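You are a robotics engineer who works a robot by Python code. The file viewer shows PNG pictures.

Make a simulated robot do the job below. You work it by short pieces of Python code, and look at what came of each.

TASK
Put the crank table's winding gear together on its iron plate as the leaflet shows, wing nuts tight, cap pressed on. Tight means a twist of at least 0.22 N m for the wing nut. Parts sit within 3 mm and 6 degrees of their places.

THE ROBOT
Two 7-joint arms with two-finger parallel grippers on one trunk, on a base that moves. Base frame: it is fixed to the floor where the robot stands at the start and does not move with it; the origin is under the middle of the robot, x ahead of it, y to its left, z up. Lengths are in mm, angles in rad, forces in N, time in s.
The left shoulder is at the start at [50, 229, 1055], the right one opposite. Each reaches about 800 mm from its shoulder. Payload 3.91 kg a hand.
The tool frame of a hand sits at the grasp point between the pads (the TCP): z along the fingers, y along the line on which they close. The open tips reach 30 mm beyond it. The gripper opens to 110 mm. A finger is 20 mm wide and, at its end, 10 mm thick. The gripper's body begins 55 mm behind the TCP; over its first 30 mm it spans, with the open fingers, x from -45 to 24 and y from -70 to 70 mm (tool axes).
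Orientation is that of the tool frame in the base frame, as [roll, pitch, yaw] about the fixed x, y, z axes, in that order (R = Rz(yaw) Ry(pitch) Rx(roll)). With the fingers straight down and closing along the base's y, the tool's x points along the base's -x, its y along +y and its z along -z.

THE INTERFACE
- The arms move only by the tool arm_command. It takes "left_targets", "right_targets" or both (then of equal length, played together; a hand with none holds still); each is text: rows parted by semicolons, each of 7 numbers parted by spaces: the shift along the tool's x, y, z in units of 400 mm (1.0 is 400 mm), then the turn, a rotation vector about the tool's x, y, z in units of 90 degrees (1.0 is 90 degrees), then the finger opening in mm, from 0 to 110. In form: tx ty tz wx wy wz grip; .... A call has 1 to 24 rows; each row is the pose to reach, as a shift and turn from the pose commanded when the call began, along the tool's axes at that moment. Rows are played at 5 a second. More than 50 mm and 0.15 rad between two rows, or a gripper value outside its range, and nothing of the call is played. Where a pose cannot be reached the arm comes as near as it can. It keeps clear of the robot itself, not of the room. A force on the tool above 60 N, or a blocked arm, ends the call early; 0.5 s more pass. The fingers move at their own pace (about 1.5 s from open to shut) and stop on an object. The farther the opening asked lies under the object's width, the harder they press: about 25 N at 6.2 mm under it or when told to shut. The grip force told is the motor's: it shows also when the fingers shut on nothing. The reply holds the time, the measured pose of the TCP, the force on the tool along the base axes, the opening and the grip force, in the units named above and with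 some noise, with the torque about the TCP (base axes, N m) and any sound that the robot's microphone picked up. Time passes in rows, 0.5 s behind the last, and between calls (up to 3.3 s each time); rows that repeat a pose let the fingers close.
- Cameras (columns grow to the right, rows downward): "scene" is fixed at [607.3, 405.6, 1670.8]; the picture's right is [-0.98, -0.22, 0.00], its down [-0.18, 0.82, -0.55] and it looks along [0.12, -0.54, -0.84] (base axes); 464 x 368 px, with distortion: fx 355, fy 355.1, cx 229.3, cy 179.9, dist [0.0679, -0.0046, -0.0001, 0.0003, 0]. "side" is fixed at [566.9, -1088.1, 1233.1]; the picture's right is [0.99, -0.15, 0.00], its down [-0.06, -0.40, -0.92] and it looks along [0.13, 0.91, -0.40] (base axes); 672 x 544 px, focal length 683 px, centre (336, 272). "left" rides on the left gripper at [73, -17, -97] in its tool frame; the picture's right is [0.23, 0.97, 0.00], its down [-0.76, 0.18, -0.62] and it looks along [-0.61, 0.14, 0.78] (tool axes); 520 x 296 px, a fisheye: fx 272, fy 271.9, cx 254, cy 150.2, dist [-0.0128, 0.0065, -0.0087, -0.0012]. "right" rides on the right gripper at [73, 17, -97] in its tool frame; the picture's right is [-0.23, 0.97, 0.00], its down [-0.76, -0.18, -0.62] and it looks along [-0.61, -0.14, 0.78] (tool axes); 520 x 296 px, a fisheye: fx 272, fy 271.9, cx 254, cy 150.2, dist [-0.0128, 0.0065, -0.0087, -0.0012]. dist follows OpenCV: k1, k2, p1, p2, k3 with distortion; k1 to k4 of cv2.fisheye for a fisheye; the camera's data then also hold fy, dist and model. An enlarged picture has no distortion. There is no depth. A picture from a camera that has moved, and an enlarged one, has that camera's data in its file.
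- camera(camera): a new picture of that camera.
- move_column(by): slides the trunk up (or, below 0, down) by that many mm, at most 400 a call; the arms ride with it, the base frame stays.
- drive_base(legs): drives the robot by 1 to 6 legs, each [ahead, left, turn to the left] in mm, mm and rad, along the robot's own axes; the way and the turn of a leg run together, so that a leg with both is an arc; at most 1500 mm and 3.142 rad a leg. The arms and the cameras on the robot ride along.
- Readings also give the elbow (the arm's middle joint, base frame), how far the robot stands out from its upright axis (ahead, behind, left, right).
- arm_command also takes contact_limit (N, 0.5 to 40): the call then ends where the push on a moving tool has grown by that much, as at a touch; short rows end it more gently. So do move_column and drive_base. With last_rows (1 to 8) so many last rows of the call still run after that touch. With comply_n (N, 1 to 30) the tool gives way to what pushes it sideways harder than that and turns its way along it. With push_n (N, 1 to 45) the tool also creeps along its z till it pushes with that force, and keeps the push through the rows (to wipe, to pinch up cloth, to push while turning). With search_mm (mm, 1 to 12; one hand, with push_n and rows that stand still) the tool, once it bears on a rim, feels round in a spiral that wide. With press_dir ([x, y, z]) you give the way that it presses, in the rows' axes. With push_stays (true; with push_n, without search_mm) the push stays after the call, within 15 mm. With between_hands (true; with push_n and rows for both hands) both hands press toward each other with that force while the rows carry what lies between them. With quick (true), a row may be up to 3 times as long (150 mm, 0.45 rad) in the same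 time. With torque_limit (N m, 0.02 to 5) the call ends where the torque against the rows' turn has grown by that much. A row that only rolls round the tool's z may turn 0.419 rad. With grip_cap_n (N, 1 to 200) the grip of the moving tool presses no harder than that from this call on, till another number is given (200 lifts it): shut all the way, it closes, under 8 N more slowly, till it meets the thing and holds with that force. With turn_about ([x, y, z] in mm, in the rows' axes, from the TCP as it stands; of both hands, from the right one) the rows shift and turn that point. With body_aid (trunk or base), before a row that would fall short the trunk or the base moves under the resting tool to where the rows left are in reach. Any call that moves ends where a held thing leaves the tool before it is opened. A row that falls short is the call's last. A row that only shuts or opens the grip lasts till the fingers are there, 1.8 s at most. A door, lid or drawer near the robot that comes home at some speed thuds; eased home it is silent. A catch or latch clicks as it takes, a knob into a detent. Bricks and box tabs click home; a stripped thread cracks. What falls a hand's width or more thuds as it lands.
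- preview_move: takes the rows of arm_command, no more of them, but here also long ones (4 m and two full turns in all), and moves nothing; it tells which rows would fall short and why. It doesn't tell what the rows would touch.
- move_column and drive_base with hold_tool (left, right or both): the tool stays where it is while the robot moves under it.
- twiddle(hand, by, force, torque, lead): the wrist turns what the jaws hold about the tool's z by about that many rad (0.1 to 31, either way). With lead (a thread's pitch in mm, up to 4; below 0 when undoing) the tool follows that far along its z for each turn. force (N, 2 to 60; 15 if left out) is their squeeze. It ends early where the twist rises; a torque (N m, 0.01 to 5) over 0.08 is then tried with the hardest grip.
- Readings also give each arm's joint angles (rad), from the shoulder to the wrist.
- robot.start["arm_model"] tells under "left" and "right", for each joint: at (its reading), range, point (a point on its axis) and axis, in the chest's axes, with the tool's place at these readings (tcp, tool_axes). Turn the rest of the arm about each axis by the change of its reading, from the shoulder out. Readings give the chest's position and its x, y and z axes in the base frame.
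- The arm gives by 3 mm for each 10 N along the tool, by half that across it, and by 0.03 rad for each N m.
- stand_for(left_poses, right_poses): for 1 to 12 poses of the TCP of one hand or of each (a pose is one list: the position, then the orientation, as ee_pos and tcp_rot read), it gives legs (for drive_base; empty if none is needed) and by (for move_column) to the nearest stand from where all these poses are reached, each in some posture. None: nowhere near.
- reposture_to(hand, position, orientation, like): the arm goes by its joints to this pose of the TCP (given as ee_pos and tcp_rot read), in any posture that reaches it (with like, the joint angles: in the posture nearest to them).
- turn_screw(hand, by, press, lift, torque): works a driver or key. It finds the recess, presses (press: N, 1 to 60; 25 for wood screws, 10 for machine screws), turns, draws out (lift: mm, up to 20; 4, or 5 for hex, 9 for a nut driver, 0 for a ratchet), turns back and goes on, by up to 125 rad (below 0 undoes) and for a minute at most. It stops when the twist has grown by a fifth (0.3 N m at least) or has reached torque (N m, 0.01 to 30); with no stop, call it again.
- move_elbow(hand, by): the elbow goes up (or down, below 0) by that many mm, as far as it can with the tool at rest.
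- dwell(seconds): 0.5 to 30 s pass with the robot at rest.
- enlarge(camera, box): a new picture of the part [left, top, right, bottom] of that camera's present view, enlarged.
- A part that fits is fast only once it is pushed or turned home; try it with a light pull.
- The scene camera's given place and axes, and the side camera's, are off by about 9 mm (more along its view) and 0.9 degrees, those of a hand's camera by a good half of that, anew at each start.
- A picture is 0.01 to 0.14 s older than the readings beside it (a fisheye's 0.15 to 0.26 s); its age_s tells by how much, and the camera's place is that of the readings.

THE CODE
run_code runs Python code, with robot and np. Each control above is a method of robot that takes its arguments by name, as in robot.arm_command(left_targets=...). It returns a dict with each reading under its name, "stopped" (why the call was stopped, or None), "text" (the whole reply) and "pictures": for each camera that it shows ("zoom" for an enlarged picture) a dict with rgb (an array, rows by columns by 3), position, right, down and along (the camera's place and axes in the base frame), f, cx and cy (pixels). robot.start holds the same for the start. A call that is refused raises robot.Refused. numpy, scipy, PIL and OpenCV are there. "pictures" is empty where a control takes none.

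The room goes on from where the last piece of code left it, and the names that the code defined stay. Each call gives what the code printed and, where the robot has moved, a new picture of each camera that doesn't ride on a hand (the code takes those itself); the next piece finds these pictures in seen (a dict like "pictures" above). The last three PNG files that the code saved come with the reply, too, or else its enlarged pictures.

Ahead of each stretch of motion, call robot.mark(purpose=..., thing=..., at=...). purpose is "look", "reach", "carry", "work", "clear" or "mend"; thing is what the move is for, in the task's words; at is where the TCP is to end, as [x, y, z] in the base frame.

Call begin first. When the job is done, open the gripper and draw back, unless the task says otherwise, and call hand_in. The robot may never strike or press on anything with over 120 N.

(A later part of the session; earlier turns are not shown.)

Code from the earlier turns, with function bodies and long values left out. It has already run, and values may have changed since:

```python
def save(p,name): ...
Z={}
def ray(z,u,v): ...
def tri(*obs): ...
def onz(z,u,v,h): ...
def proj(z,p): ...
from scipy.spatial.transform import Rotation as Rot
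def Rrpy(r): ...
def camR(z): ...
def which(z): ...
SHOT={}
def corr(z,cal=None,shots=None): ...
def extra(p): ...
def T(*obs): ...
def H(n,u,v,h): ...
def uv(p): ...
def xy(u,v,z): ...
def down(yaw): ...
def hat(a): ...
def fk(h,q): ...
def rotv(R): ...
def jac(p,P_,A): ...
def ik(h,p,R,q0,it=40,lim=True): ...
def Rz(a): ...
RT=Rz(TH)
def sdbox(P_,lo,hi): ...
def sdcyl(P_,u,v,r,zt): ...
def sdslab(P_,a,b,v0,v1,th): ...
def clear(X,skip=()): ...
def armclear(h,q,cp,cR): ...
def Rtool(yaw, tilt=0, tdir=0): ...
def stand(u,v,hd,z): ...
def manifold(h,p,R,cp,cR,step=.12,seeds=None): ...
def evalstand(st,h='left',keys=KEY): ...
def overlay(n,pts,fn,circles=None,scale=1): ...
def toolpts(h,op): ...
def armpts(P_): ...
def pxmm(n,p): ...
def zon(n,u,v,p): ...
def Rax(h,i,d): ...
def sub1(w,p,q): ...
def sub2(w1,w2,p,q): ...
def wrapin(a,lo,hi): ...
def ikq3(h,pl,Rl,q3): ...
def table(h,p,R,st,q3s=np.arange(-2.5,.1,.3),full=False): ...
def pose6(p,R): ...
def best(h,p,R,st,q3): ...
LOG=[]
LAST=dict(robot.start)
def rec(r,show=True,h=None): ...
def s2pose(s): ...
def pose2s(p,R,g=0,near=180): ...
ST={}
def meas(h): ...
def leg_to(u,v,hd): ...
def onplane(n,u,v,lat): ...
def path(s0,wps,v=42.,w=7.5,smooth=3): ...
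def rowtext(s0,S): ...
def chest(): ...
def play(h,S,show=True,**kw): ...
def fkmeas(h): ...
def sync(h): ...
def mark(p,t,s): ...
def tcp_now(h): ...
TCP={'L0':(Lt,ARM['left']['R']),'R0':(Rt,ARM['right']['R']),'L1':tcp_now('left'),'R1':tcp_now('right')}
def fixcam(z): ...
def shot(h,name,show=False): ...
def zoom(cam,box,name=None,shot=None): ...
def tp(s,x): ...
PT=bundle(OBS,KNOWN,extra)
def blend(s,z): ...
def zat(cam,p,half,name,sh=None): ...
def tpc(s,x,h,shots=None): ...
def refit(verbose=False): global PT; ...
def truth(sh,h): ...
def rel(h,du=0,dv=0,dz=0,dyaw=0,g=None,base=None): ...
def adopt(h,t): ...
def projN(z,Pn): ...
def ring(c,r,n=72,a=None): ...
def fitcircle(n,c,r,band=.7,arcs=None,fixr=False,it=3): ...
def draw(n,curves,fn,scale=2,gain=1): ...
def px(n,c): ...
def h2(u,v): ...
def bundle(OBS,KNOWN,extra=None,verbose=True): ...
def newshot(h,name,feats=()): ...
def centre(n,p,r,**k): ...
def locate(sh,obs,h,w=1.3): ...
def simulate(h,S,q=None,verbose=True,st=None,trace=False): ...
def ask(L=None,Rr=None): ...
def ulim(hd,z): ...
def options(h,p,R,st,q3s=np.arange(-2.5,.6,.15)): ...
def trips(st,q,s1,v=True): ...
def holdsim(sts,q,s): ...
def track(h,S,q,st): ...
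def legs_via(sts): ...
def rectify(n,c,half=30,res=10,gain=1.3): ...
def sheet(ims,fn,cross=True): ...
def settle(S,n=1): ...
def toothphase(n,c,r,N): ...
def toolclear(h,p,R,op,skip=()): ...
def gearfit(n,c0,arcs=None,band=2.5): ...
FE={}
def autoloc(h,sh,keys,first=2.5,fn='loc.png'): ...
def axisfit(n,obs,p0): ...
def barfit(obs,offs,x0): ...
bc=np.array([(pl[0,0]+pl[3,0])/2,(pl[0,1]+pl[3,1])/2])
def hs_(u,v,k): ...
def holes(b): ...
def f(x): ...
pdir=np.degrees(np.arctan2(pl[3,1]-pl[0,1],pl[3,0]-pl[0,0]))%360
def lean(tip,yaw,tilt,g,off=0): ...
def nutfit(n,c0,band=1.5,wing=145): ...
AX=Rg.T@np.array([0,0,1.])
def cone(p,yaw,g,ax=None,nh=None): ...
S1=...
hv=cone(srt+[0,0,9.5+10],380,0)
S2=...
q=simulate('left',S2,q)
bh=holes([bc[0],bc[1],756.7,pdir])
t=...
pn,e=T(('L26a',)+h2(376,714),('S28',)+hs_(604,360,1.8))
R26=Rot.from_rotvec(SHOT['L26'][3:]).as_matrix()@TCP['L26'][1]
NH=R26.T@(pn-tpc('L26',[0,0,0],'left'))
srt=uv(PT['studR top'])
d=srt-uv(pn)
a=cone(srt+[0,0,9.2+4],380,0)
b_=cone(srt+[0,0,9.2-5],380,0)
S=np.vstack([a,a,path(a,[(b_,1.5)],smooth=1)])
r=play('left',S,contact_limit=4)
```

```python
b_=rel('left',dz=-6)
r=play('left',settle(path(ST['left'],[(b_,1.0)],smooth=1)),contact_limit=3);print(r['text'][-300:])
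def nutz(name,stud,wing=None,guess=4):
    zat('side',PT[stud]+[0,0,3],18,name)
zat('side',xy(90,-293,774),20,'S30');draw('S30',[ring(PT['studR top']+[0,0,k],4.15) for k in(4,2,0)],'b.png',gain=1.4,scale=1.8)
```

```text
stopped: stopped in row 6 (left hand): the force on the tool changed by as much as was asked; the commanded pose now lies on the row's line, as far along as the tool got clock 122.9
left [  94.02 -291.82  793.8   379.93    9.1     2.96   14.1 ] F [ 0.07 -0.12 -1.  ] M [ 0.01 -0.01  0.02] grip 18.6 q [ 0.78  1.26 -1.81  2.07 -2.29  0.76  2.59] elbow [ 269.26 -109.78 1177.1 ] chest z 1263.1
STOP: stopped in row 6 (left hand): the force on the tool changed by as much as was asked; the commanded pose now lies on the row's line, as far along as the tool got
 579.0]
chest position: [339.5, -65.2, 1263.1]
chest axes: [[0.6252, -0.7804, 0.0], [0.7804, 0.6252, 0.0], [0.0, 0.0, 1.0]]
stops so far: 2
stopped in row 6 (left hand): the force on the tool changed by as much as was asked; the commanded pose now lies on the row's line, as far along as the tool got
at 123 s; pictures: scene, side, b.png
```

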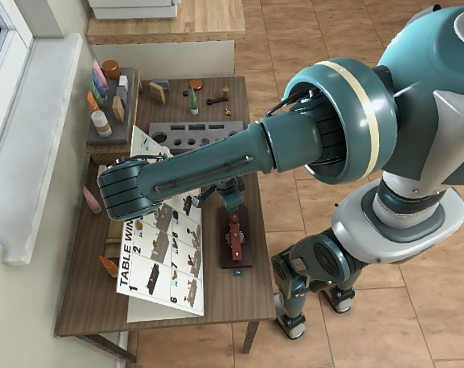

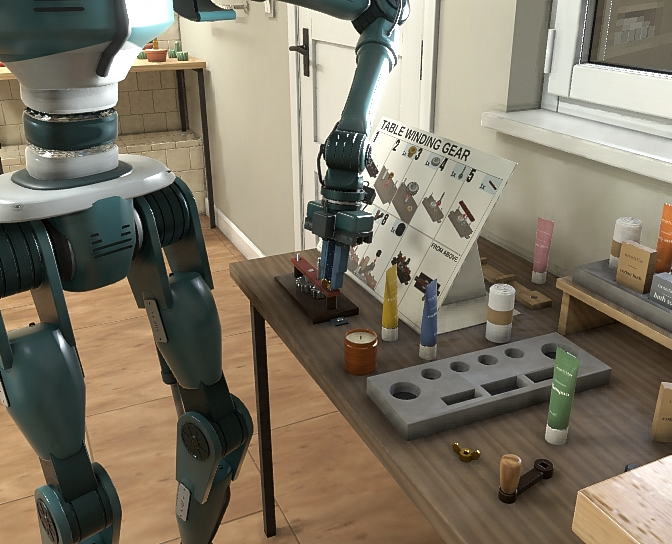

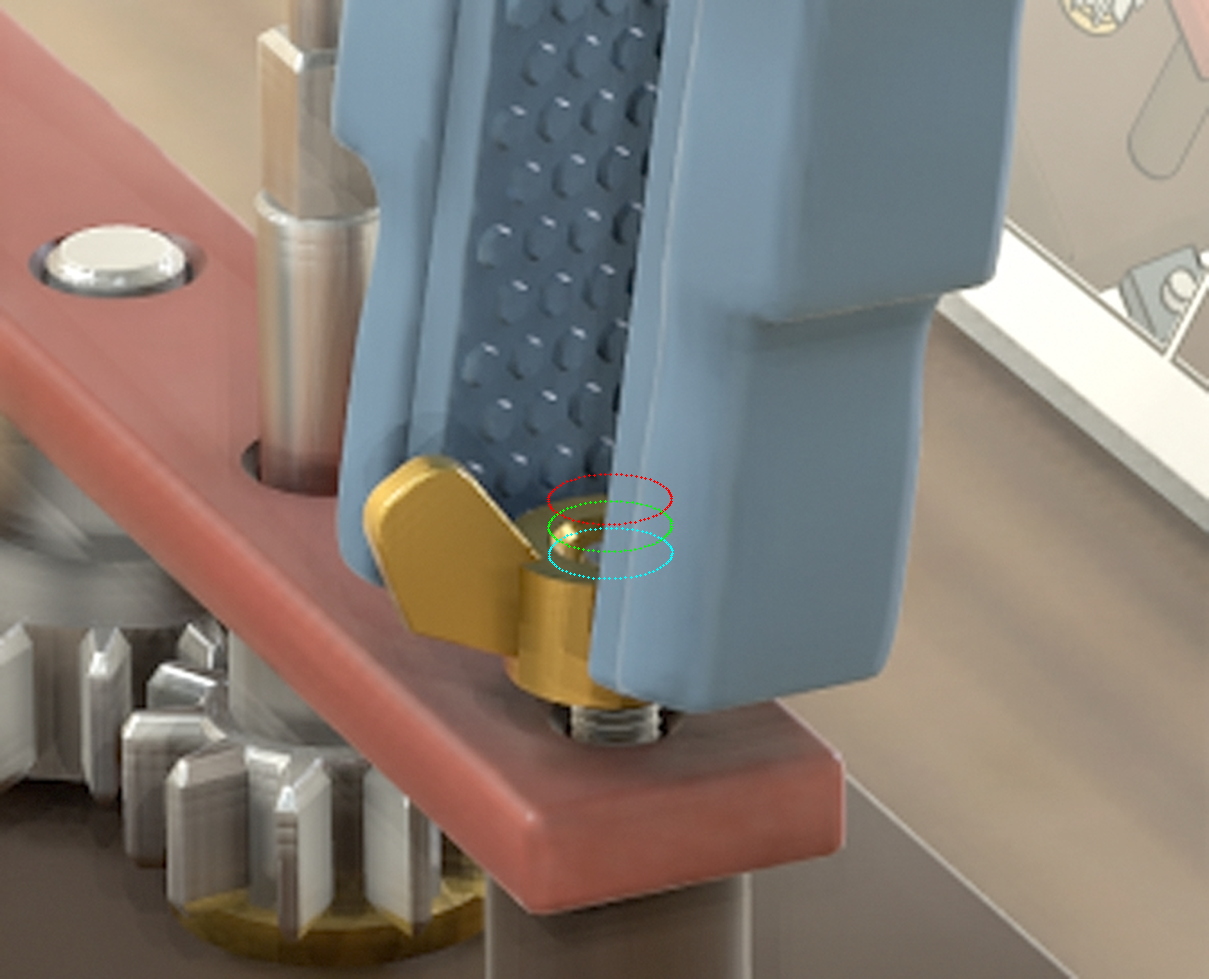

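```python
ST['left']=cone([srt[0],srt[1],769.8],380,0);print(ST['left'])
up=np.array([srt[0],srt[1],793.3,379,0,0,22])
mark('work','wing nut',up)
S=np.vstack([rel('left',g=22),path(rel('left',g=22),[up],w=5,smooth=1),up])
r=play('left',S)
shot('left','L28');zat('left',xy(90,-300,765),43,'L28a','L28');zat('left',xy(90,-228,770),55,'L28b','L28');zat('side',xy(90,-293,770),20,'S31')
draw('L28a',[ring(PT['studR top'],2),ring(*FE['lugR']),ring(PT['studR top']+[0,0,1],4.15)],'a.png',gain=1.6);draw('S31',[ring(PT['studR top']+[0,0,1],4.15)],'b.png',gain=1.4,scale=1.5)
print(truth('L28','left'))
```

```text
[  94.95 -291.16  793.49  380.      9.35    3.48    0.  ]
stopped: None clock 124.5
left [  90.8  -292.13  793.6   378.92    0.07   -0.56   22.4 ] F [-0.48 -0.59  0.  ] M [0.03 0.01 0.  ] grip 0.0 q [ 0.77  1.18 -1.79  2.11 -2.44  1.    2.75] elbow [ 267.26 -124.92 1159.5 ] chest z 1263.1
cam-derived minus reading [-2.06 -0.88  0.4 ]
[  89.6  -292.93  794.22  378.89    0.13   -0.52   22.  ]
at 124 s; pictures: scene, side, a.png, b.png
```

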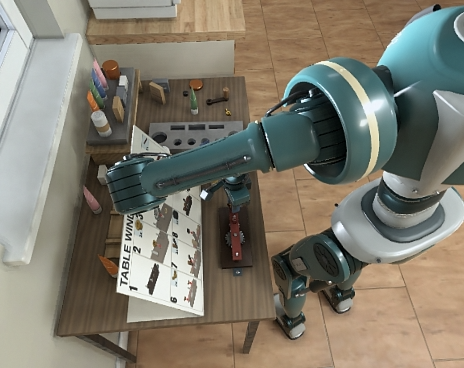

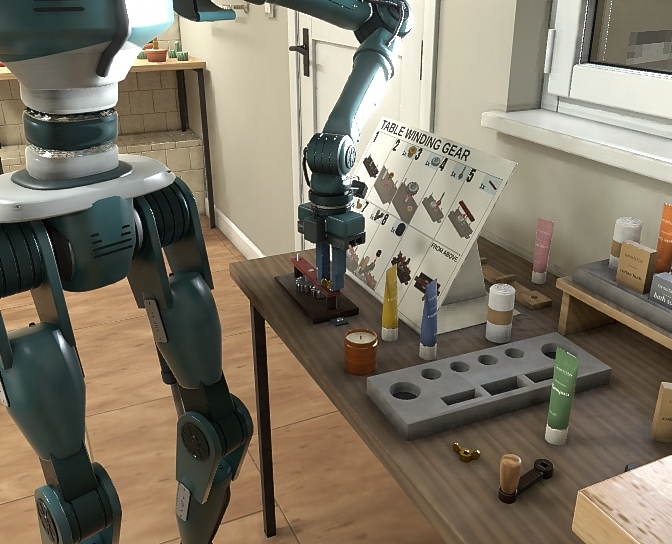

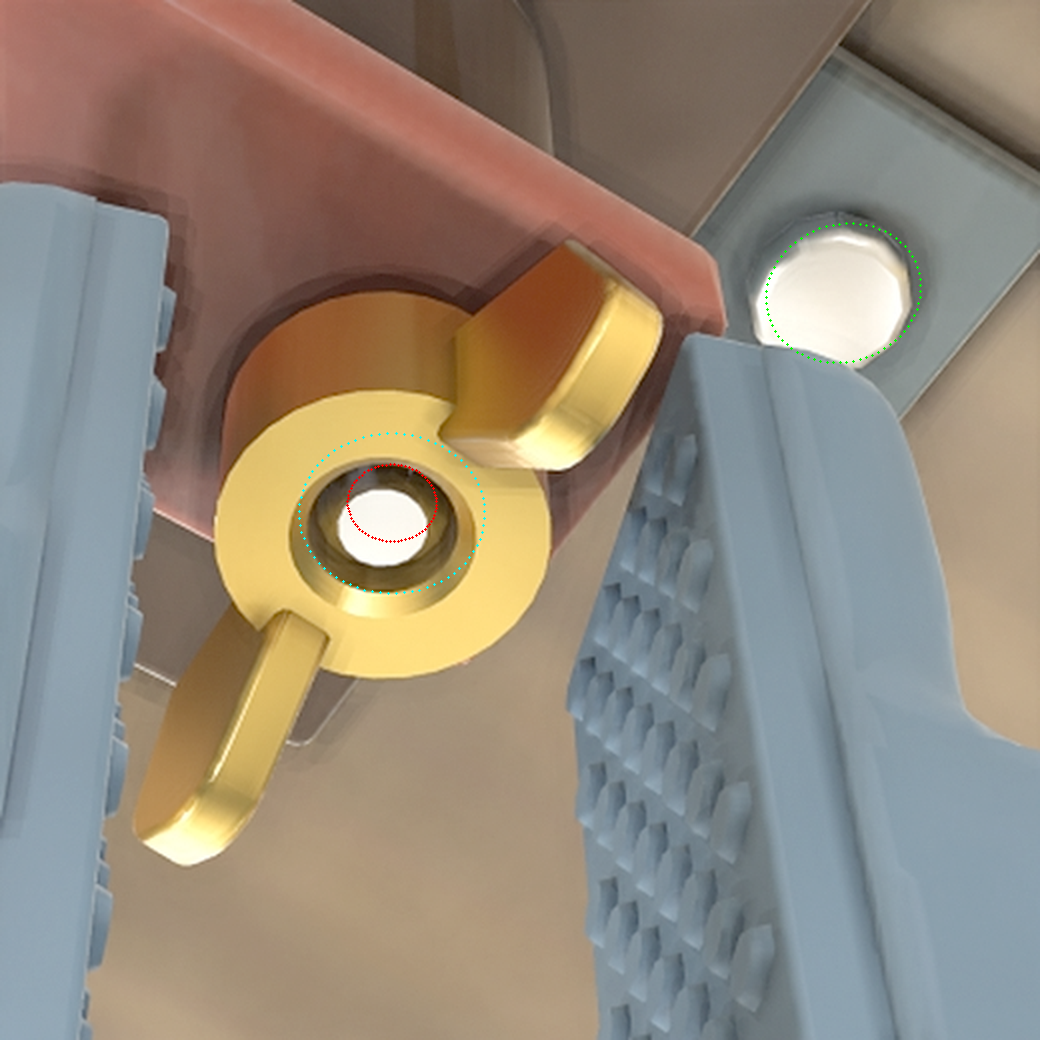

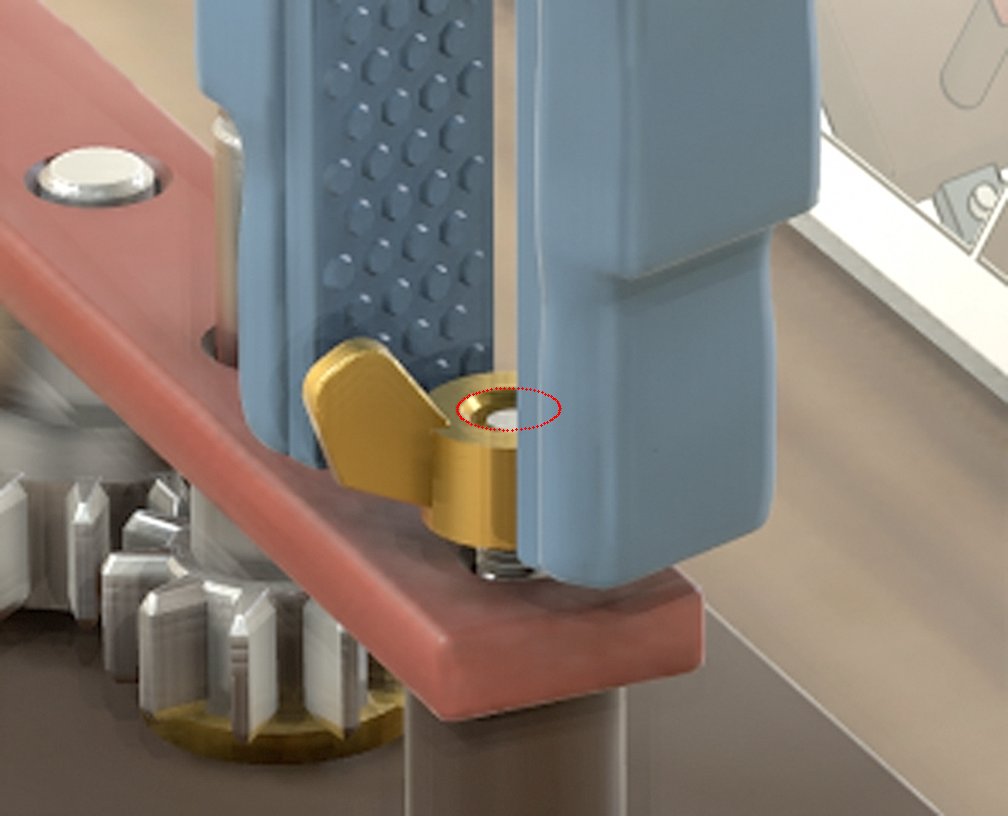

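```python
c,rr,e=fitcircle('L28b',PT['pin top']-[0,0,.7],6.3,band=2,it=5);print(uv(c),rr,e)
t=locate('L28',[('L28a',)+h2(833,298)+(FE['lugR'][0],),('L28a',)+h2(382,527)+(PT['studR top'],),('L28b',)+px('L28b',c)+(PT['pin top']-[0,0,.7],)],'left',w=.8);print(t)
adopt('left',t)
def roll(s,by,pitch=1.25,step=22.,ease=True):
    n=int(np.ceil(abs(by)/step));w=np.ones(n)
    if ease and n>=3: w=np.r_[.5,np.ones(n-1),.5]
    f=np.cumsum(w)/w.sum();return np.array([rel('left',dz=pitch*by*k/360,dyaw=by*k,base=s) for k in f])
g=np.array([srt[0],srt[1],793.0,379,0,0,22]);gc=rel('left',g=0,base=g);gp=rel('left',dz=-.6,base=gc)
S=np.vstack([g,gc,gp,settle(roll(gp,-325))]);simulate('left',S)
r=play('left',S,torque_limit=.2);print(r['left_opening'],r['text'][-330:])
zat('side',xy(90,-293,768),20,'S32');draw('S32',[ring(PT['studR top']+[0,0,k],4.15) for k in(1,-1)],'b.png',gain=1.4,scale=1.5)
shot('left','L29');zat('left',xy(90,-293,765),43,'L29a','L29');draw('L29a',[],'a.png',gain=1.6,scale=1.5)
```

```text
[  89.54 -206.32  756.67] 5.678011232693518 0.08997429544621703
locate [ 0.54  0.53 -0.56] [-2.47  1.55  4.68] res px [ 0.6  1.9  0.  -5.9 -0.7  1.3]
[  90.24 -293.06  793.87  379.15    0.26   -0.41   22.  ]
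true minus tracked [-0.08 -0.19  0.57  0.15  0.26 -0.41]
rows 20 arm (131, 'leaf', 0) tool (46, 'yellow', 7) unreached [] 
  q end [ 1.36  0.97 -2.55  2.1  -2.51  0.76 -2.54] 
  min [ 0.76  0.97 -2.55  2.1  -2.51  0.76 -2.54] max [ 1.37  1.18 -1.8   2.11 -2.46  0.99  2.76]
stopped: None clock 128.8
left [  90.36 -292.94  791.8   413.47   -0.11    0.29   14.2 ] F [0.75 1.86 4.4 ] M [ 0.02 -0.02  0.04] grip 24.7 q [ 1.13  1.1  -2.23  2.1  -2.48  0.88 -2.74] elbow [ 274.13 -171.18 1187.7 ] chest z 1262.7
14.2 joints allow a turn about the tool's z of: [0.349, -6.109]
trunk travel left (down, up): [-482.0, 21.0]
robot x, y, heading: [341.3, -67.5, -0.893]
stands out: [415.0, 295.0, 569.0, 580.0]
chest position: [339.3, -63.1, 1262.7]
chest axes: [[0.6252, -0.7804, 0.0001], [0.7804, 0.6252, 0.0001], [-0.0002, 0.0, 1.0]]
stops so far: 2
cam-derived minus reading [-0.07 -2.13  0.53]
at 129 s; pictures: scene, side, b.png, a.png
```

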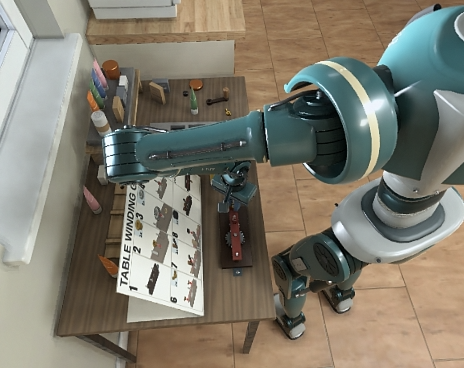

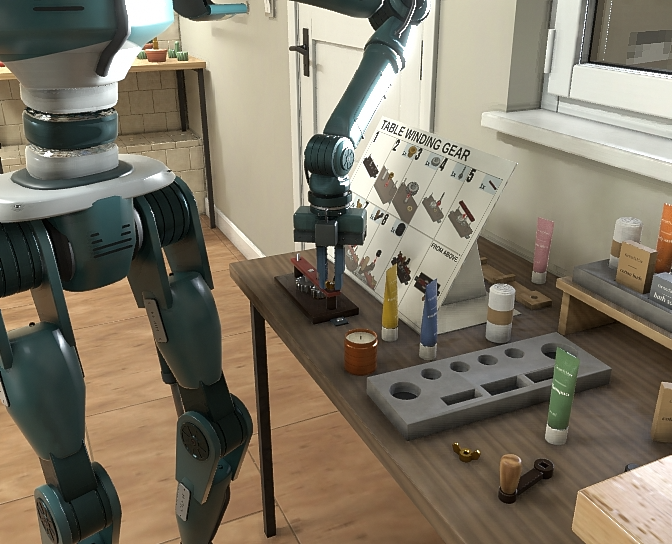

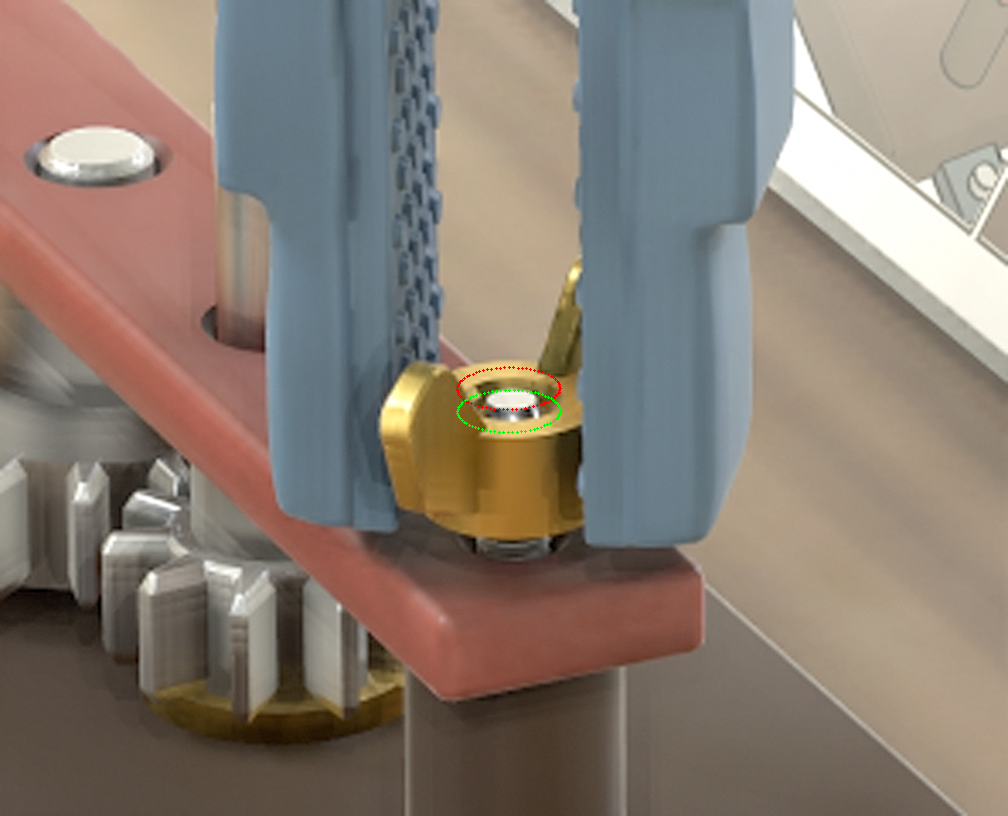

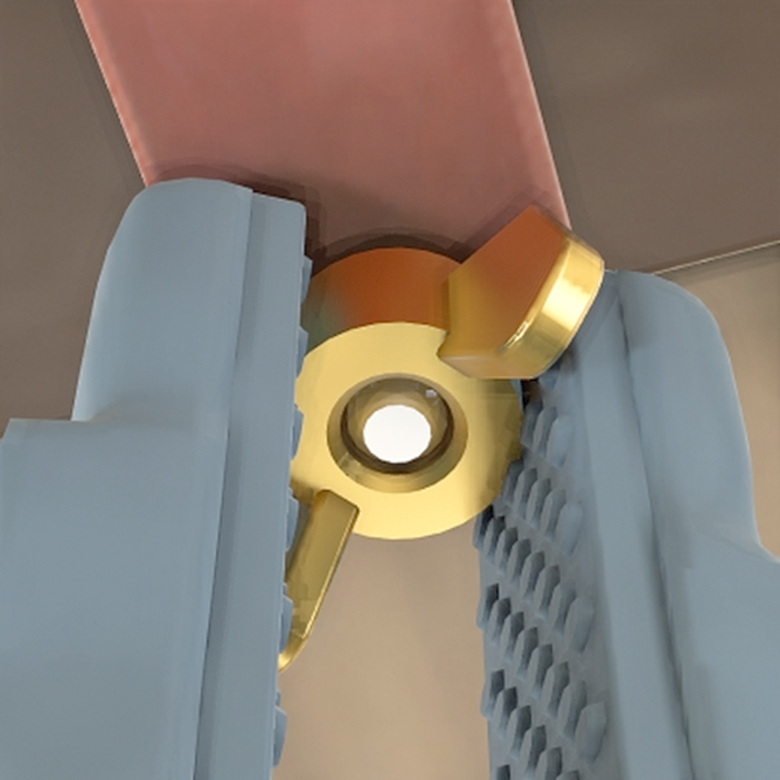

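```python
def back(h,yaw,dz=0,wide=46):
    s=rel(h,g=wide);S=np.vstack([s,roll(rel(h,dz=dz,base=s),yaw-s[3],pitch=0)]);S=np.vstack([S,S[-1],rel(h,g=0,base=S[-1])]);return S
def nutlook(stud,name,ks):
    zat('side',PT[stud]+[0,0,-2],18,name);draw(name,[ring(PT[stud]+[0,0,k],4.15,48) for k in ks],'b.png',gain=1.4,scale=1.5)
r=play('left',back('left',380,dz=1.0));print(r['left_opening'])
if not r['stopped'] and 13<r['left_opening']<16:
    r=play('left',settle(roll(ST['left'],-328,pitch=1.15)),torque_limit=.2);print(r['left_opening'],r['text'].splitlines()[-1])
    nutlook('studR top','S33',(0,-2))
    shot('left','L30');zat('left',xy(90,-293,765),43,'L30a','L30');draw('L30a',[],'a.png',gain=1.6,scale=1.2)
```

```text
stopped: None clock 133.9
left [  90.07 -292.86  791.8    20.01   -0.31    0.17   13.8 ] F [-0.16  0.88 -0.5 ] M [0.09 0.08 0.01] grip 25.2 q [ 0.25  1.16 -1.2   2.11 -2.49  1.12  2.6 ] elbow [ 245.64  -81.05 1127.2 ] chest z 1261.5
13.8
stopped: None clock 137.5
left [  90.47 -291.83  791.6   411.87    0.07    0.24   13.7 ] F [ 0.67 -0.2  -0.1 ] M [ 0.04 -0.05  0.02] grip 25.1 q [ 1.1   1.11 -2.2   2.1  -2.48  0.89 -2.79] elbow [ 272.78 -164.33 1181.4 ] chest z 1261.7
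13.7 stops so far: 2
cam-derived minus reading [-0.2  -2.23  1.34]
at 137 s; pictures: scene, side, b.png, a.png
```

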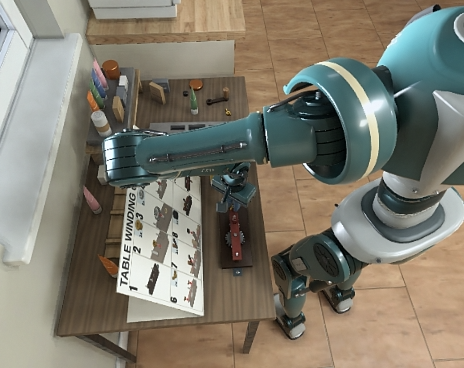

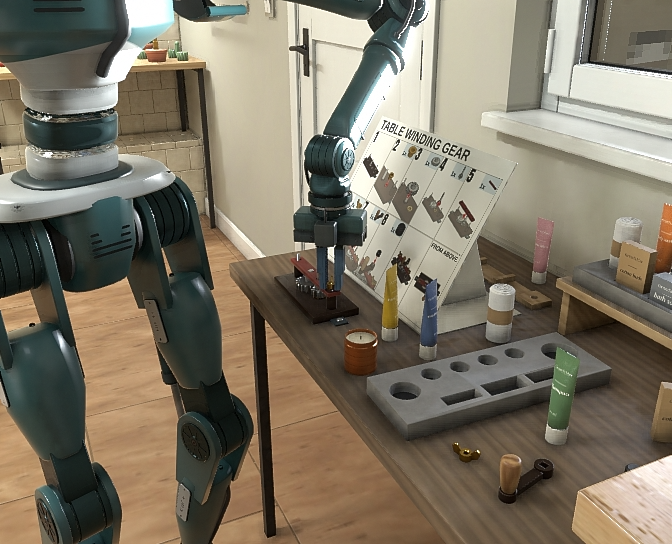

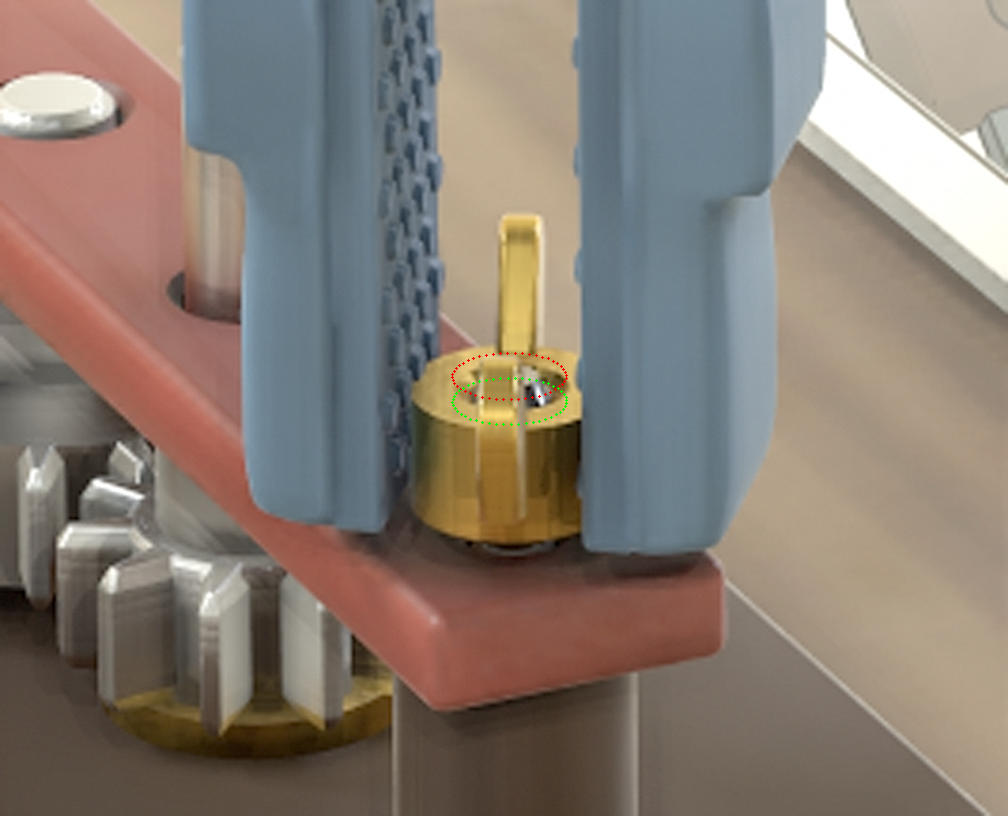

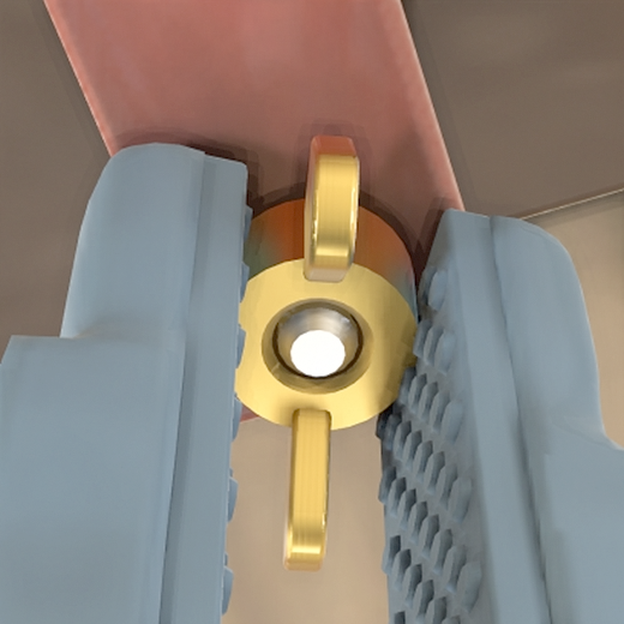

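```python
nutlook('studR top','n2c',(-1,-3))
shot('left','n2h',True)
for l in LOG[-8:]:
    print(l.get('clock'),l.get('stopped'),RT.T@np.array(l['left_moment']),RT.T@np.array(l['left_force']),l['left_opening'])
```

```text
cam-derived minus reading [-0.2  -2.23  1.34]
119.0 None [0.01 0.01 0.08] [0.59 0.97 0.  ] 14.1
119.3 None [-0.01 -0.02  0.02] [-0.09  0.76 -1.2 ] 14.1
121.3 None [ 0.   -0.02 -0.02] [ 0.16 -0.15 -0.9 ] 14.1
122.9 stopped in row 6 (left hand): the force on the tool changed by as much as was asked; the commanded pose now lies on the row's line, as far along as the tool got [ 0.01 -0.01  0.02] [ 0.07 -0.12 -1.  ] 14.1
124.5 None [0.03 0.01 0.  ] [-0.48 -0.59  0.  ] 22.4
128.8 None [ 0.02 -0.02  0.04] [0.75 1.86 4.4 ] 14.2
133.9 None [0.09 0.08 0.01] [-0.16  0.88 -0.5 ] 13.8
137.5 None [ 0.04 -0.05  0.02] [ 0.67 -0.2  -0.1 ] 13.7
at 137 s; pictures: b.png, n2h.png
```

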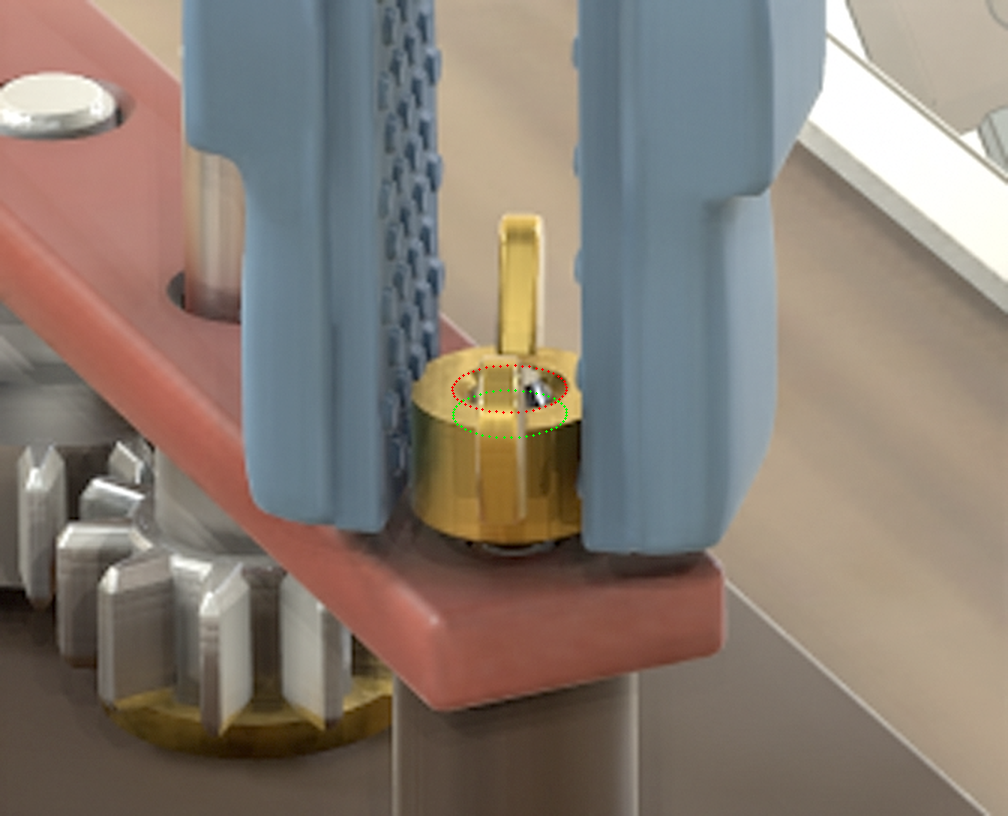

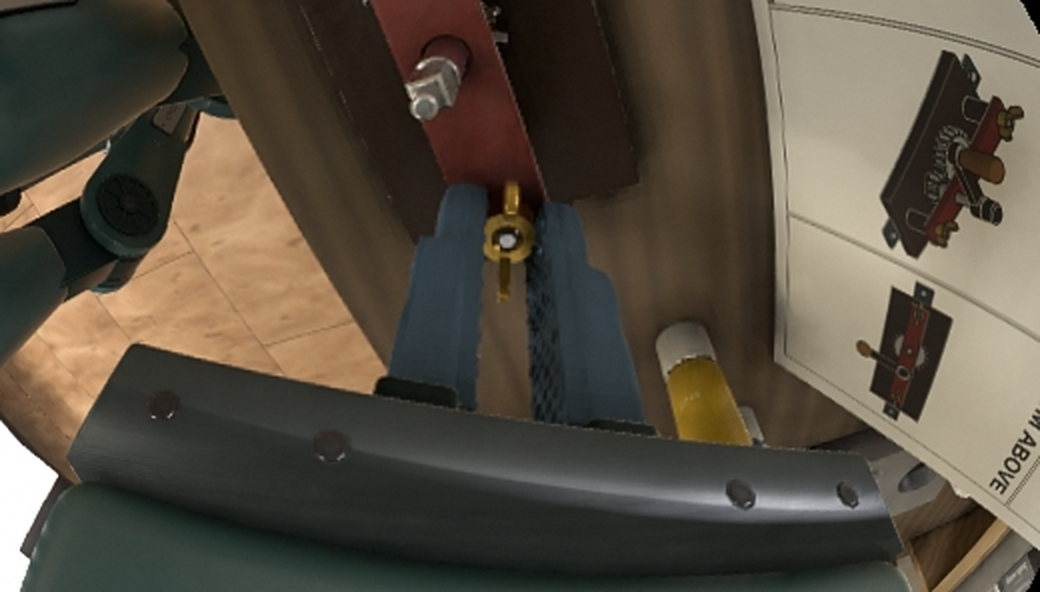

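```python
mark('work','wing nut',ST['left'])
S=back('left',258,dz=0.0);simulate('left',S)
r=play('left',S)
if not r['stopped'] and 12<r['left_opening']<17:
    r=play('left',settle(roll(ST['left'],-206,pitch=1.15)),torque_limit=.2)
nutlook('studR top','n2d',(-1.7,-2.9));shot('left','n2h',True);print(ST['left'])
```

```text
rows 14 arm (119, 'leaf', 11) tool (49, 'yellow', 7) unreached [] 
  q end [ 0.54  1.18 -1.53  2.1  -2.47  1.04  0.57] 
  min [ 0.54  1.11 -2.2   2.1  -2.47  0.89 -2.79] max [ 1.1   1.18 -1.53  2.1  -2.46  1.04  0.57]
stopped: None clock 141.8
left [  90.45 -291.93  791.5  -102.09   -0.27   -0.     14.1 ] F [ 0.2  -0.37  0.4 ] M [-0.01  0.01  0.02] grip 24.7 q [ 0.53  1.18 -1.53  2.1  -2.48  1.05  0.57] elbow [ 255.66 -105.72 1145.  ] chest z 1263.4
stopped: None clock 144.4
left [  89.23 -293.24  791.    411.87   -0.19    0.     13.1 ] F [ 0.91  0.98 -0.6 ] M [ 0.02  0.04 -0.05] grip 24.6 q [ 1.11  1.11 -2.2   2.11 -2.47  0.89 -2.79] elbow [ 272.83 -162.37 1177.9 ] chest z 1259.4
cam-derived minus reading [ 0.05 -2.15  1.66]
[  90.32 -292.86  790.57   52.      0.      0.      0.  ]
at 144 s; pictures: scene, side, b.png, n2h.png
```

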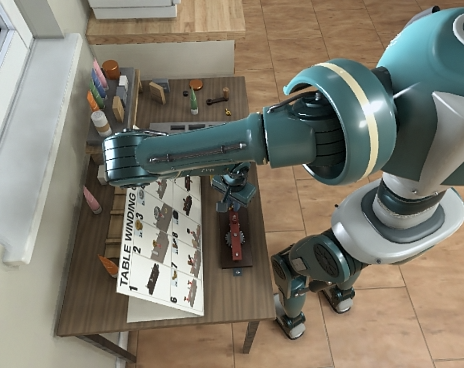

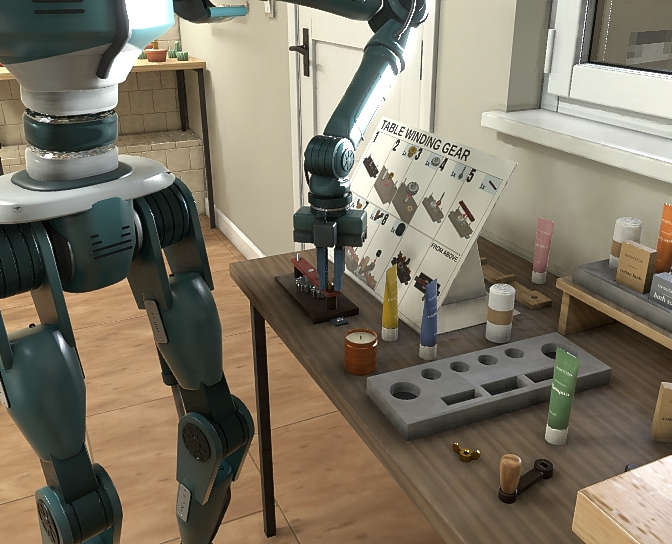

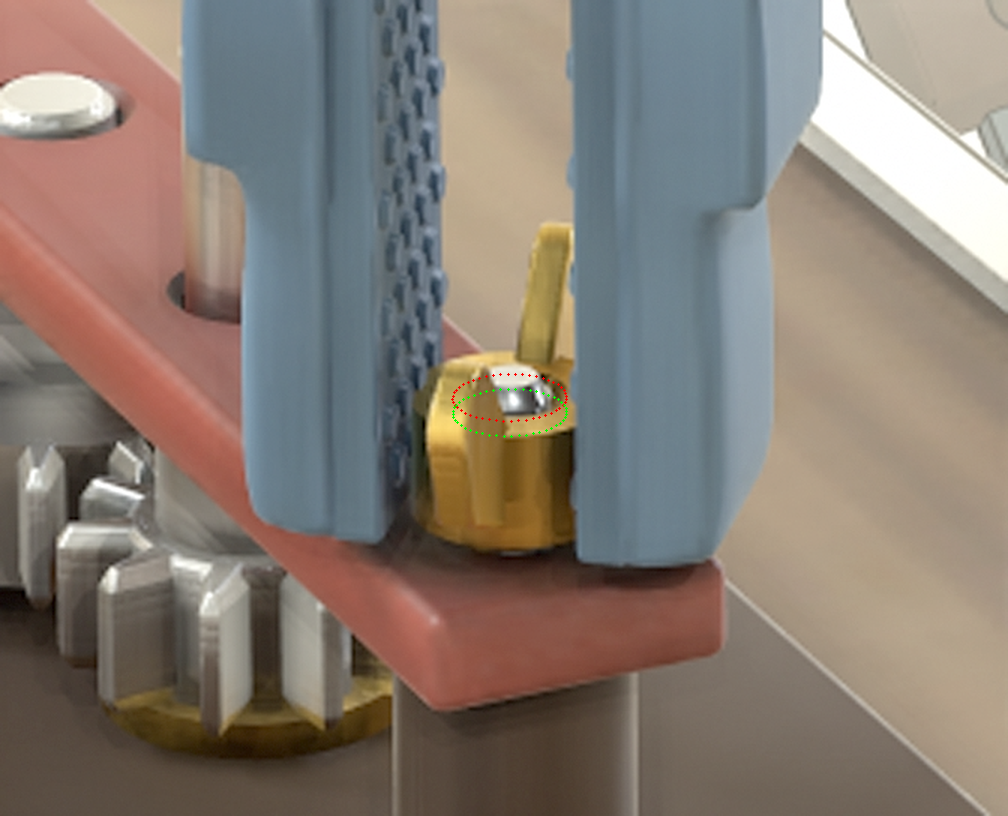

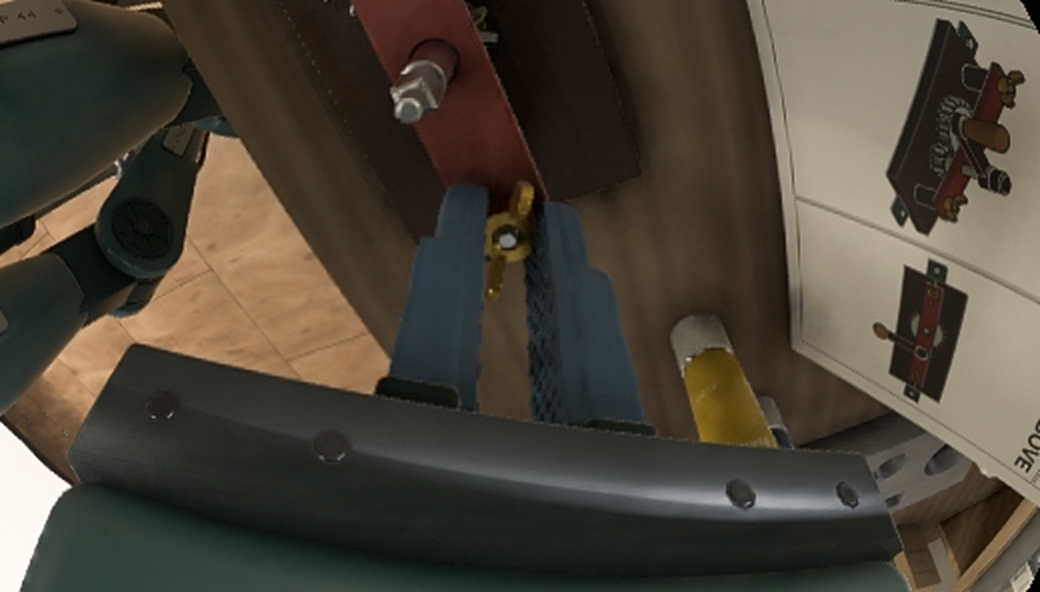

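```python
def fixyaw(h='left',y0=52,q0=-2.79):
    est=y0+(LAST[h+'_joint angles'][6]-q0)*206/3.36
    ST[h][3]+=360*round((est-ST[h][3])/360)
def rollv(s,steps,pitch=1.15):
    c=np.cumsum(steps);return np.array([rel('left',dz=-pitch*k/360,dyaw=-k,base=s) for k in c])
S=back('left',385,dz=0.3);simulate('left',S)
r=play('left',S)
if not r['stopped'] and 12<r['left_opening']<17:
    st=[11]+[22]*8+[19,16,14,12,11,10,10,10,10,10,9,8,7];print(sum(st),len(st))
    r=play('left',settle(rollv(ST['left'],st)),torque_limit=.25);fixyaw();print(r['text'][-600:])
nutlook('studR top','n2e',(-1.7,-2.9));shot('left','n2h',True);print(ST['left'])
```

```text
rows 20 arm (106, 'leaf', 17) tool (47, 'yellow', 11) unreached [] 
  q end [ 0.24  1.16 -1.18  2.11 -2.48  1.13  2.68] 
  min [ 0.24  1.11 -2.2   2.11 -2.48  0.89 -2.79] max [ 1.11  1.18 -1.18  2.11 -2.46  1.13  2.68]
stopped: None clock 149.6
left [  88.9  -292.93  791.4    24.88   -0.3    -0.04   14.1 ] F [-0.34 -0.11  0.  ] M [ 0.05  0.01 -0.02] grip 25.0 q [ 0.22  1.15 -1.16  2.1  -2.49  1.13  2.67] elbow [ 241.83  -75.88 1124.1 ] chest z 1261.9
333 22
stopped: None clock 154.4
left [  90.57 -292.58  788.8   411.81   -0.35   -0.02   14.  ] F [0.15 0.16 1.2 ] M [-0.07  0.06  0.05] grip 25.4 q [ 1.11  1.1  -2.21  2.1  -2.48  0.89 -2.78] elbow [ 271.64 -166.49 1179.8 ] chest z 1262.3
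44.5, 1194.3]
right_tcp_rot: [-3.141, 0.0, 2.246]
right_force: [0.9, 0.2, 0.2]
right_moment: [-0.01, -0.02, -0.03]
right_opening: 110.1
right_grasp_force: 0.0
right_joint angles: [1.454, 1.185, -1.004, 2.056, -1.386, 1.995, -2.243]
right_elbow: [56.2, -526.4, 1256.8]
left joints allow a turn about the tool's z of: [0.349, -6.283]
trunk travel left (down, up): [-482.0, 21.0]
robot x, y, heading: [341.3, -67.5, -0.893]
stands out: [415.0, 295.0, 569.0, 579.0]
chest position: [339.5, -64.0, 1262.3]
chest axes: [[0.6253, -0.7804, 0.0], [0.7804, 0.6253, 0.0001], [-0.0001, 0.0, 1.0]]
stops so far: 2
cam-derived minus reading [-0.44 -2.38  2.03]
[  90.32 -292.86  789.8    52.      0.      0.      0.  ]
at 154 s; pictures: scene, side, b.png, n2h.png
```

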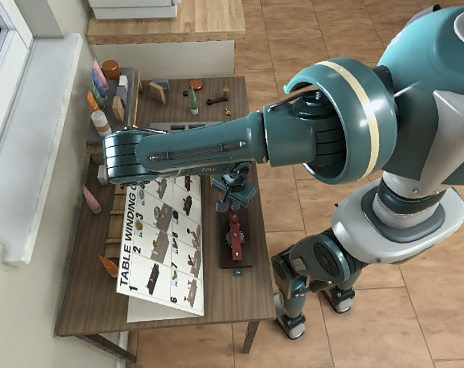

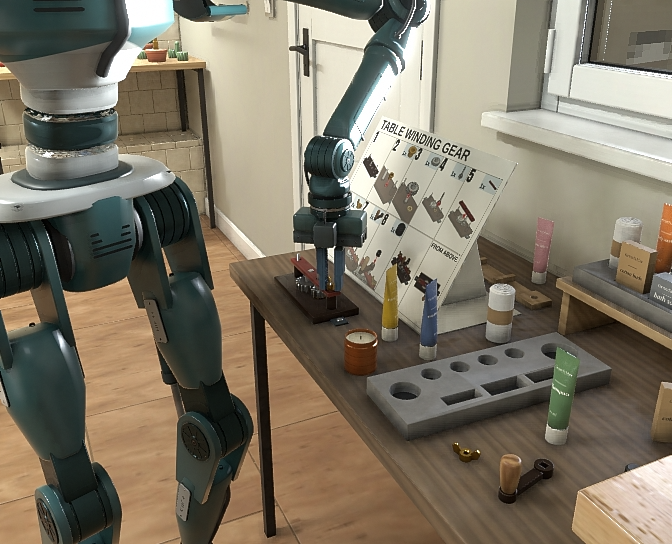

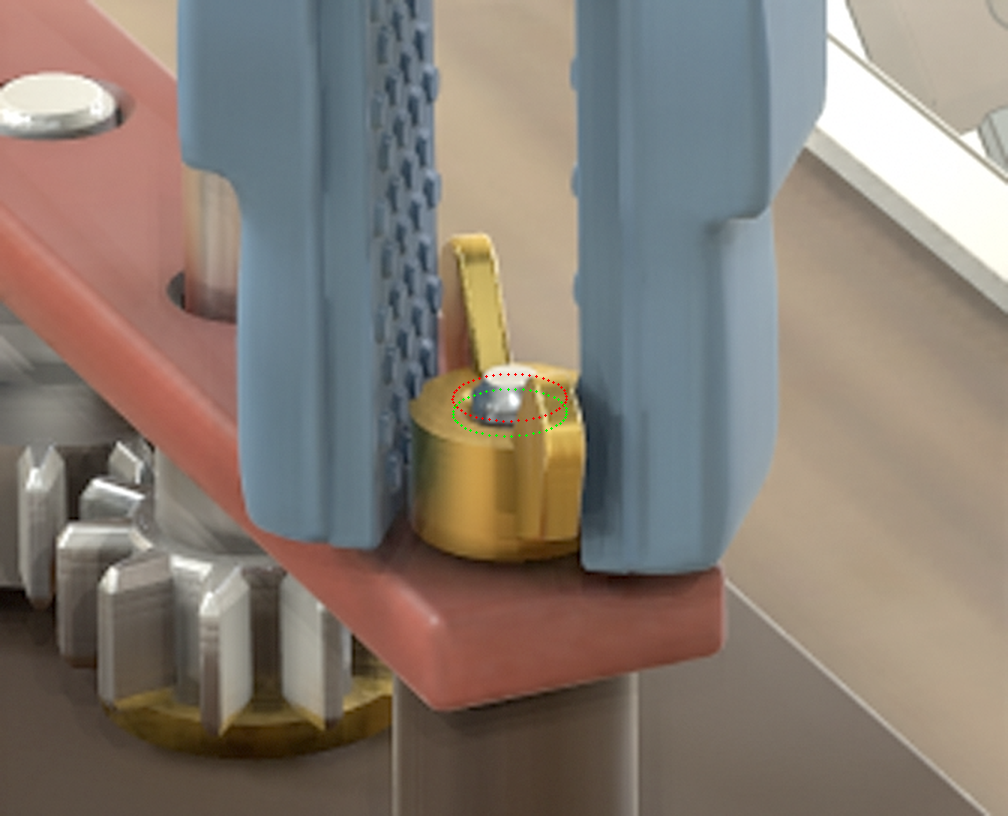

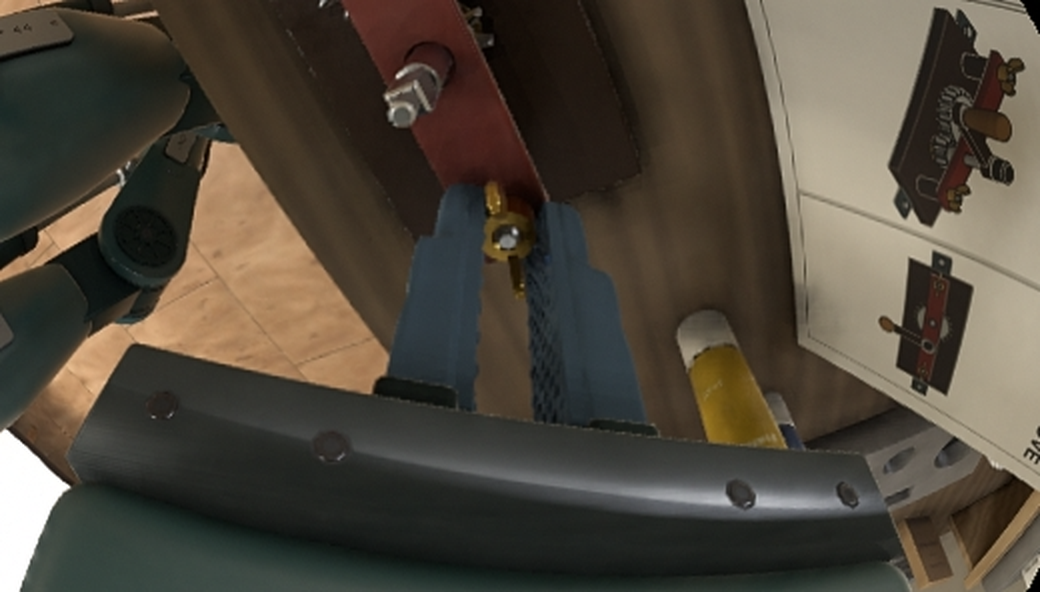

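```python
S=back('left',258,dz=0.8)
r=play('left',S)
if not r['stopped'] and 12<r['left_opening']<17:
    st=[7,12,12,12,12,10,10,10]+[8]*14;print(sum(st),len(st))
    r=play('left',settle(rollv(ST['left'],st,1.0)),torque_limit=.28);fixyaw();print(r['text'][:900])
nutlook('studR top','n2f',(-1.7,-2.9));shot('left','n2h',True);print(ST['left'])
```

```text
stopped: None clock 158.7
left [  90.17 -292.16  789.3  -101.97   -0.31    0.07   12.9 ] F [1.79 0.42 0.8 ] M [-0.02 -0.12  0.04] grip 24.8 q [ 0.53  1.18 -1.53  2.1  -2.48  1.05  0.57] elbow [ 257.89 -106.27 1143.8 ] chest z 1261.5
197 22
stopped: None clock 163.5
left [  90.61 -292.8   790.7   420.52   -0.22    0.26   12.9 ] F [0.23 2.22 0.3 ] M [-0.01  0.    0.02] grip 25.2 q [ 1.06  1.11 -2.16  2.1  -2.48  0.9  -2.65] elbow [ 272.66 -160.44 1180.6 ] chest z 1262.7
clock: 163.5
left_ee_pos: [703.4, -67.2, 790.7]
left_tcp_rot: [3.136, 0.002, 1.339]
left_force: [-0.4, 2.2, 0.3]
left_moment: [-0.01, 0.0, 0.02]
left_opening: 12.9
left_grasp_force: 25.2
left_joint angles: [1.065, 1.115, -2.161, 2.098, -2.478, 0.895, -2.649]
left_elbow: [841.3, 110.7, 1180.6]
right_ee_pos: [329.2, -544.3, 1194.5]
right_tcp_rot: [-3.141, 0.0, 2.246]
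right_force: [-0.3, 0.2, 0.4]
right_moment: [0.02, 0.0, 0.04]
right_opening: 110.1
right_grasp_force: 0.0
right_joint angles: [1.452, 1.185, -1.004, 2.056, -1.388, 1.993, -2.244]
right_elbow: [56.9, -527.2, 1258.0]
left joints allow a turn about the tool's z of: [0.524, -6.283]
trunk travel left (down, up): [-482.0, 21.0]
robot x, y, heading: [341.3, -67.4, -0.893]
stands out: [415.0, 295.0, 570.0, 579.0]
chest position: [339.5, -65.5, 1262.7]
chest axes: [[0.6253, -0.7804, 0.0002], [0.7804, 0.6253, -0.0001], [0.0, 0.0002, 1.0
cam-derived minus reading [-0.28 -0.15  1.49]
[  90.32 -292.86  790.05   61.      0.      0.      0.  ]
at 163 s; pictures: scene, side, b.png, n2h.png
```

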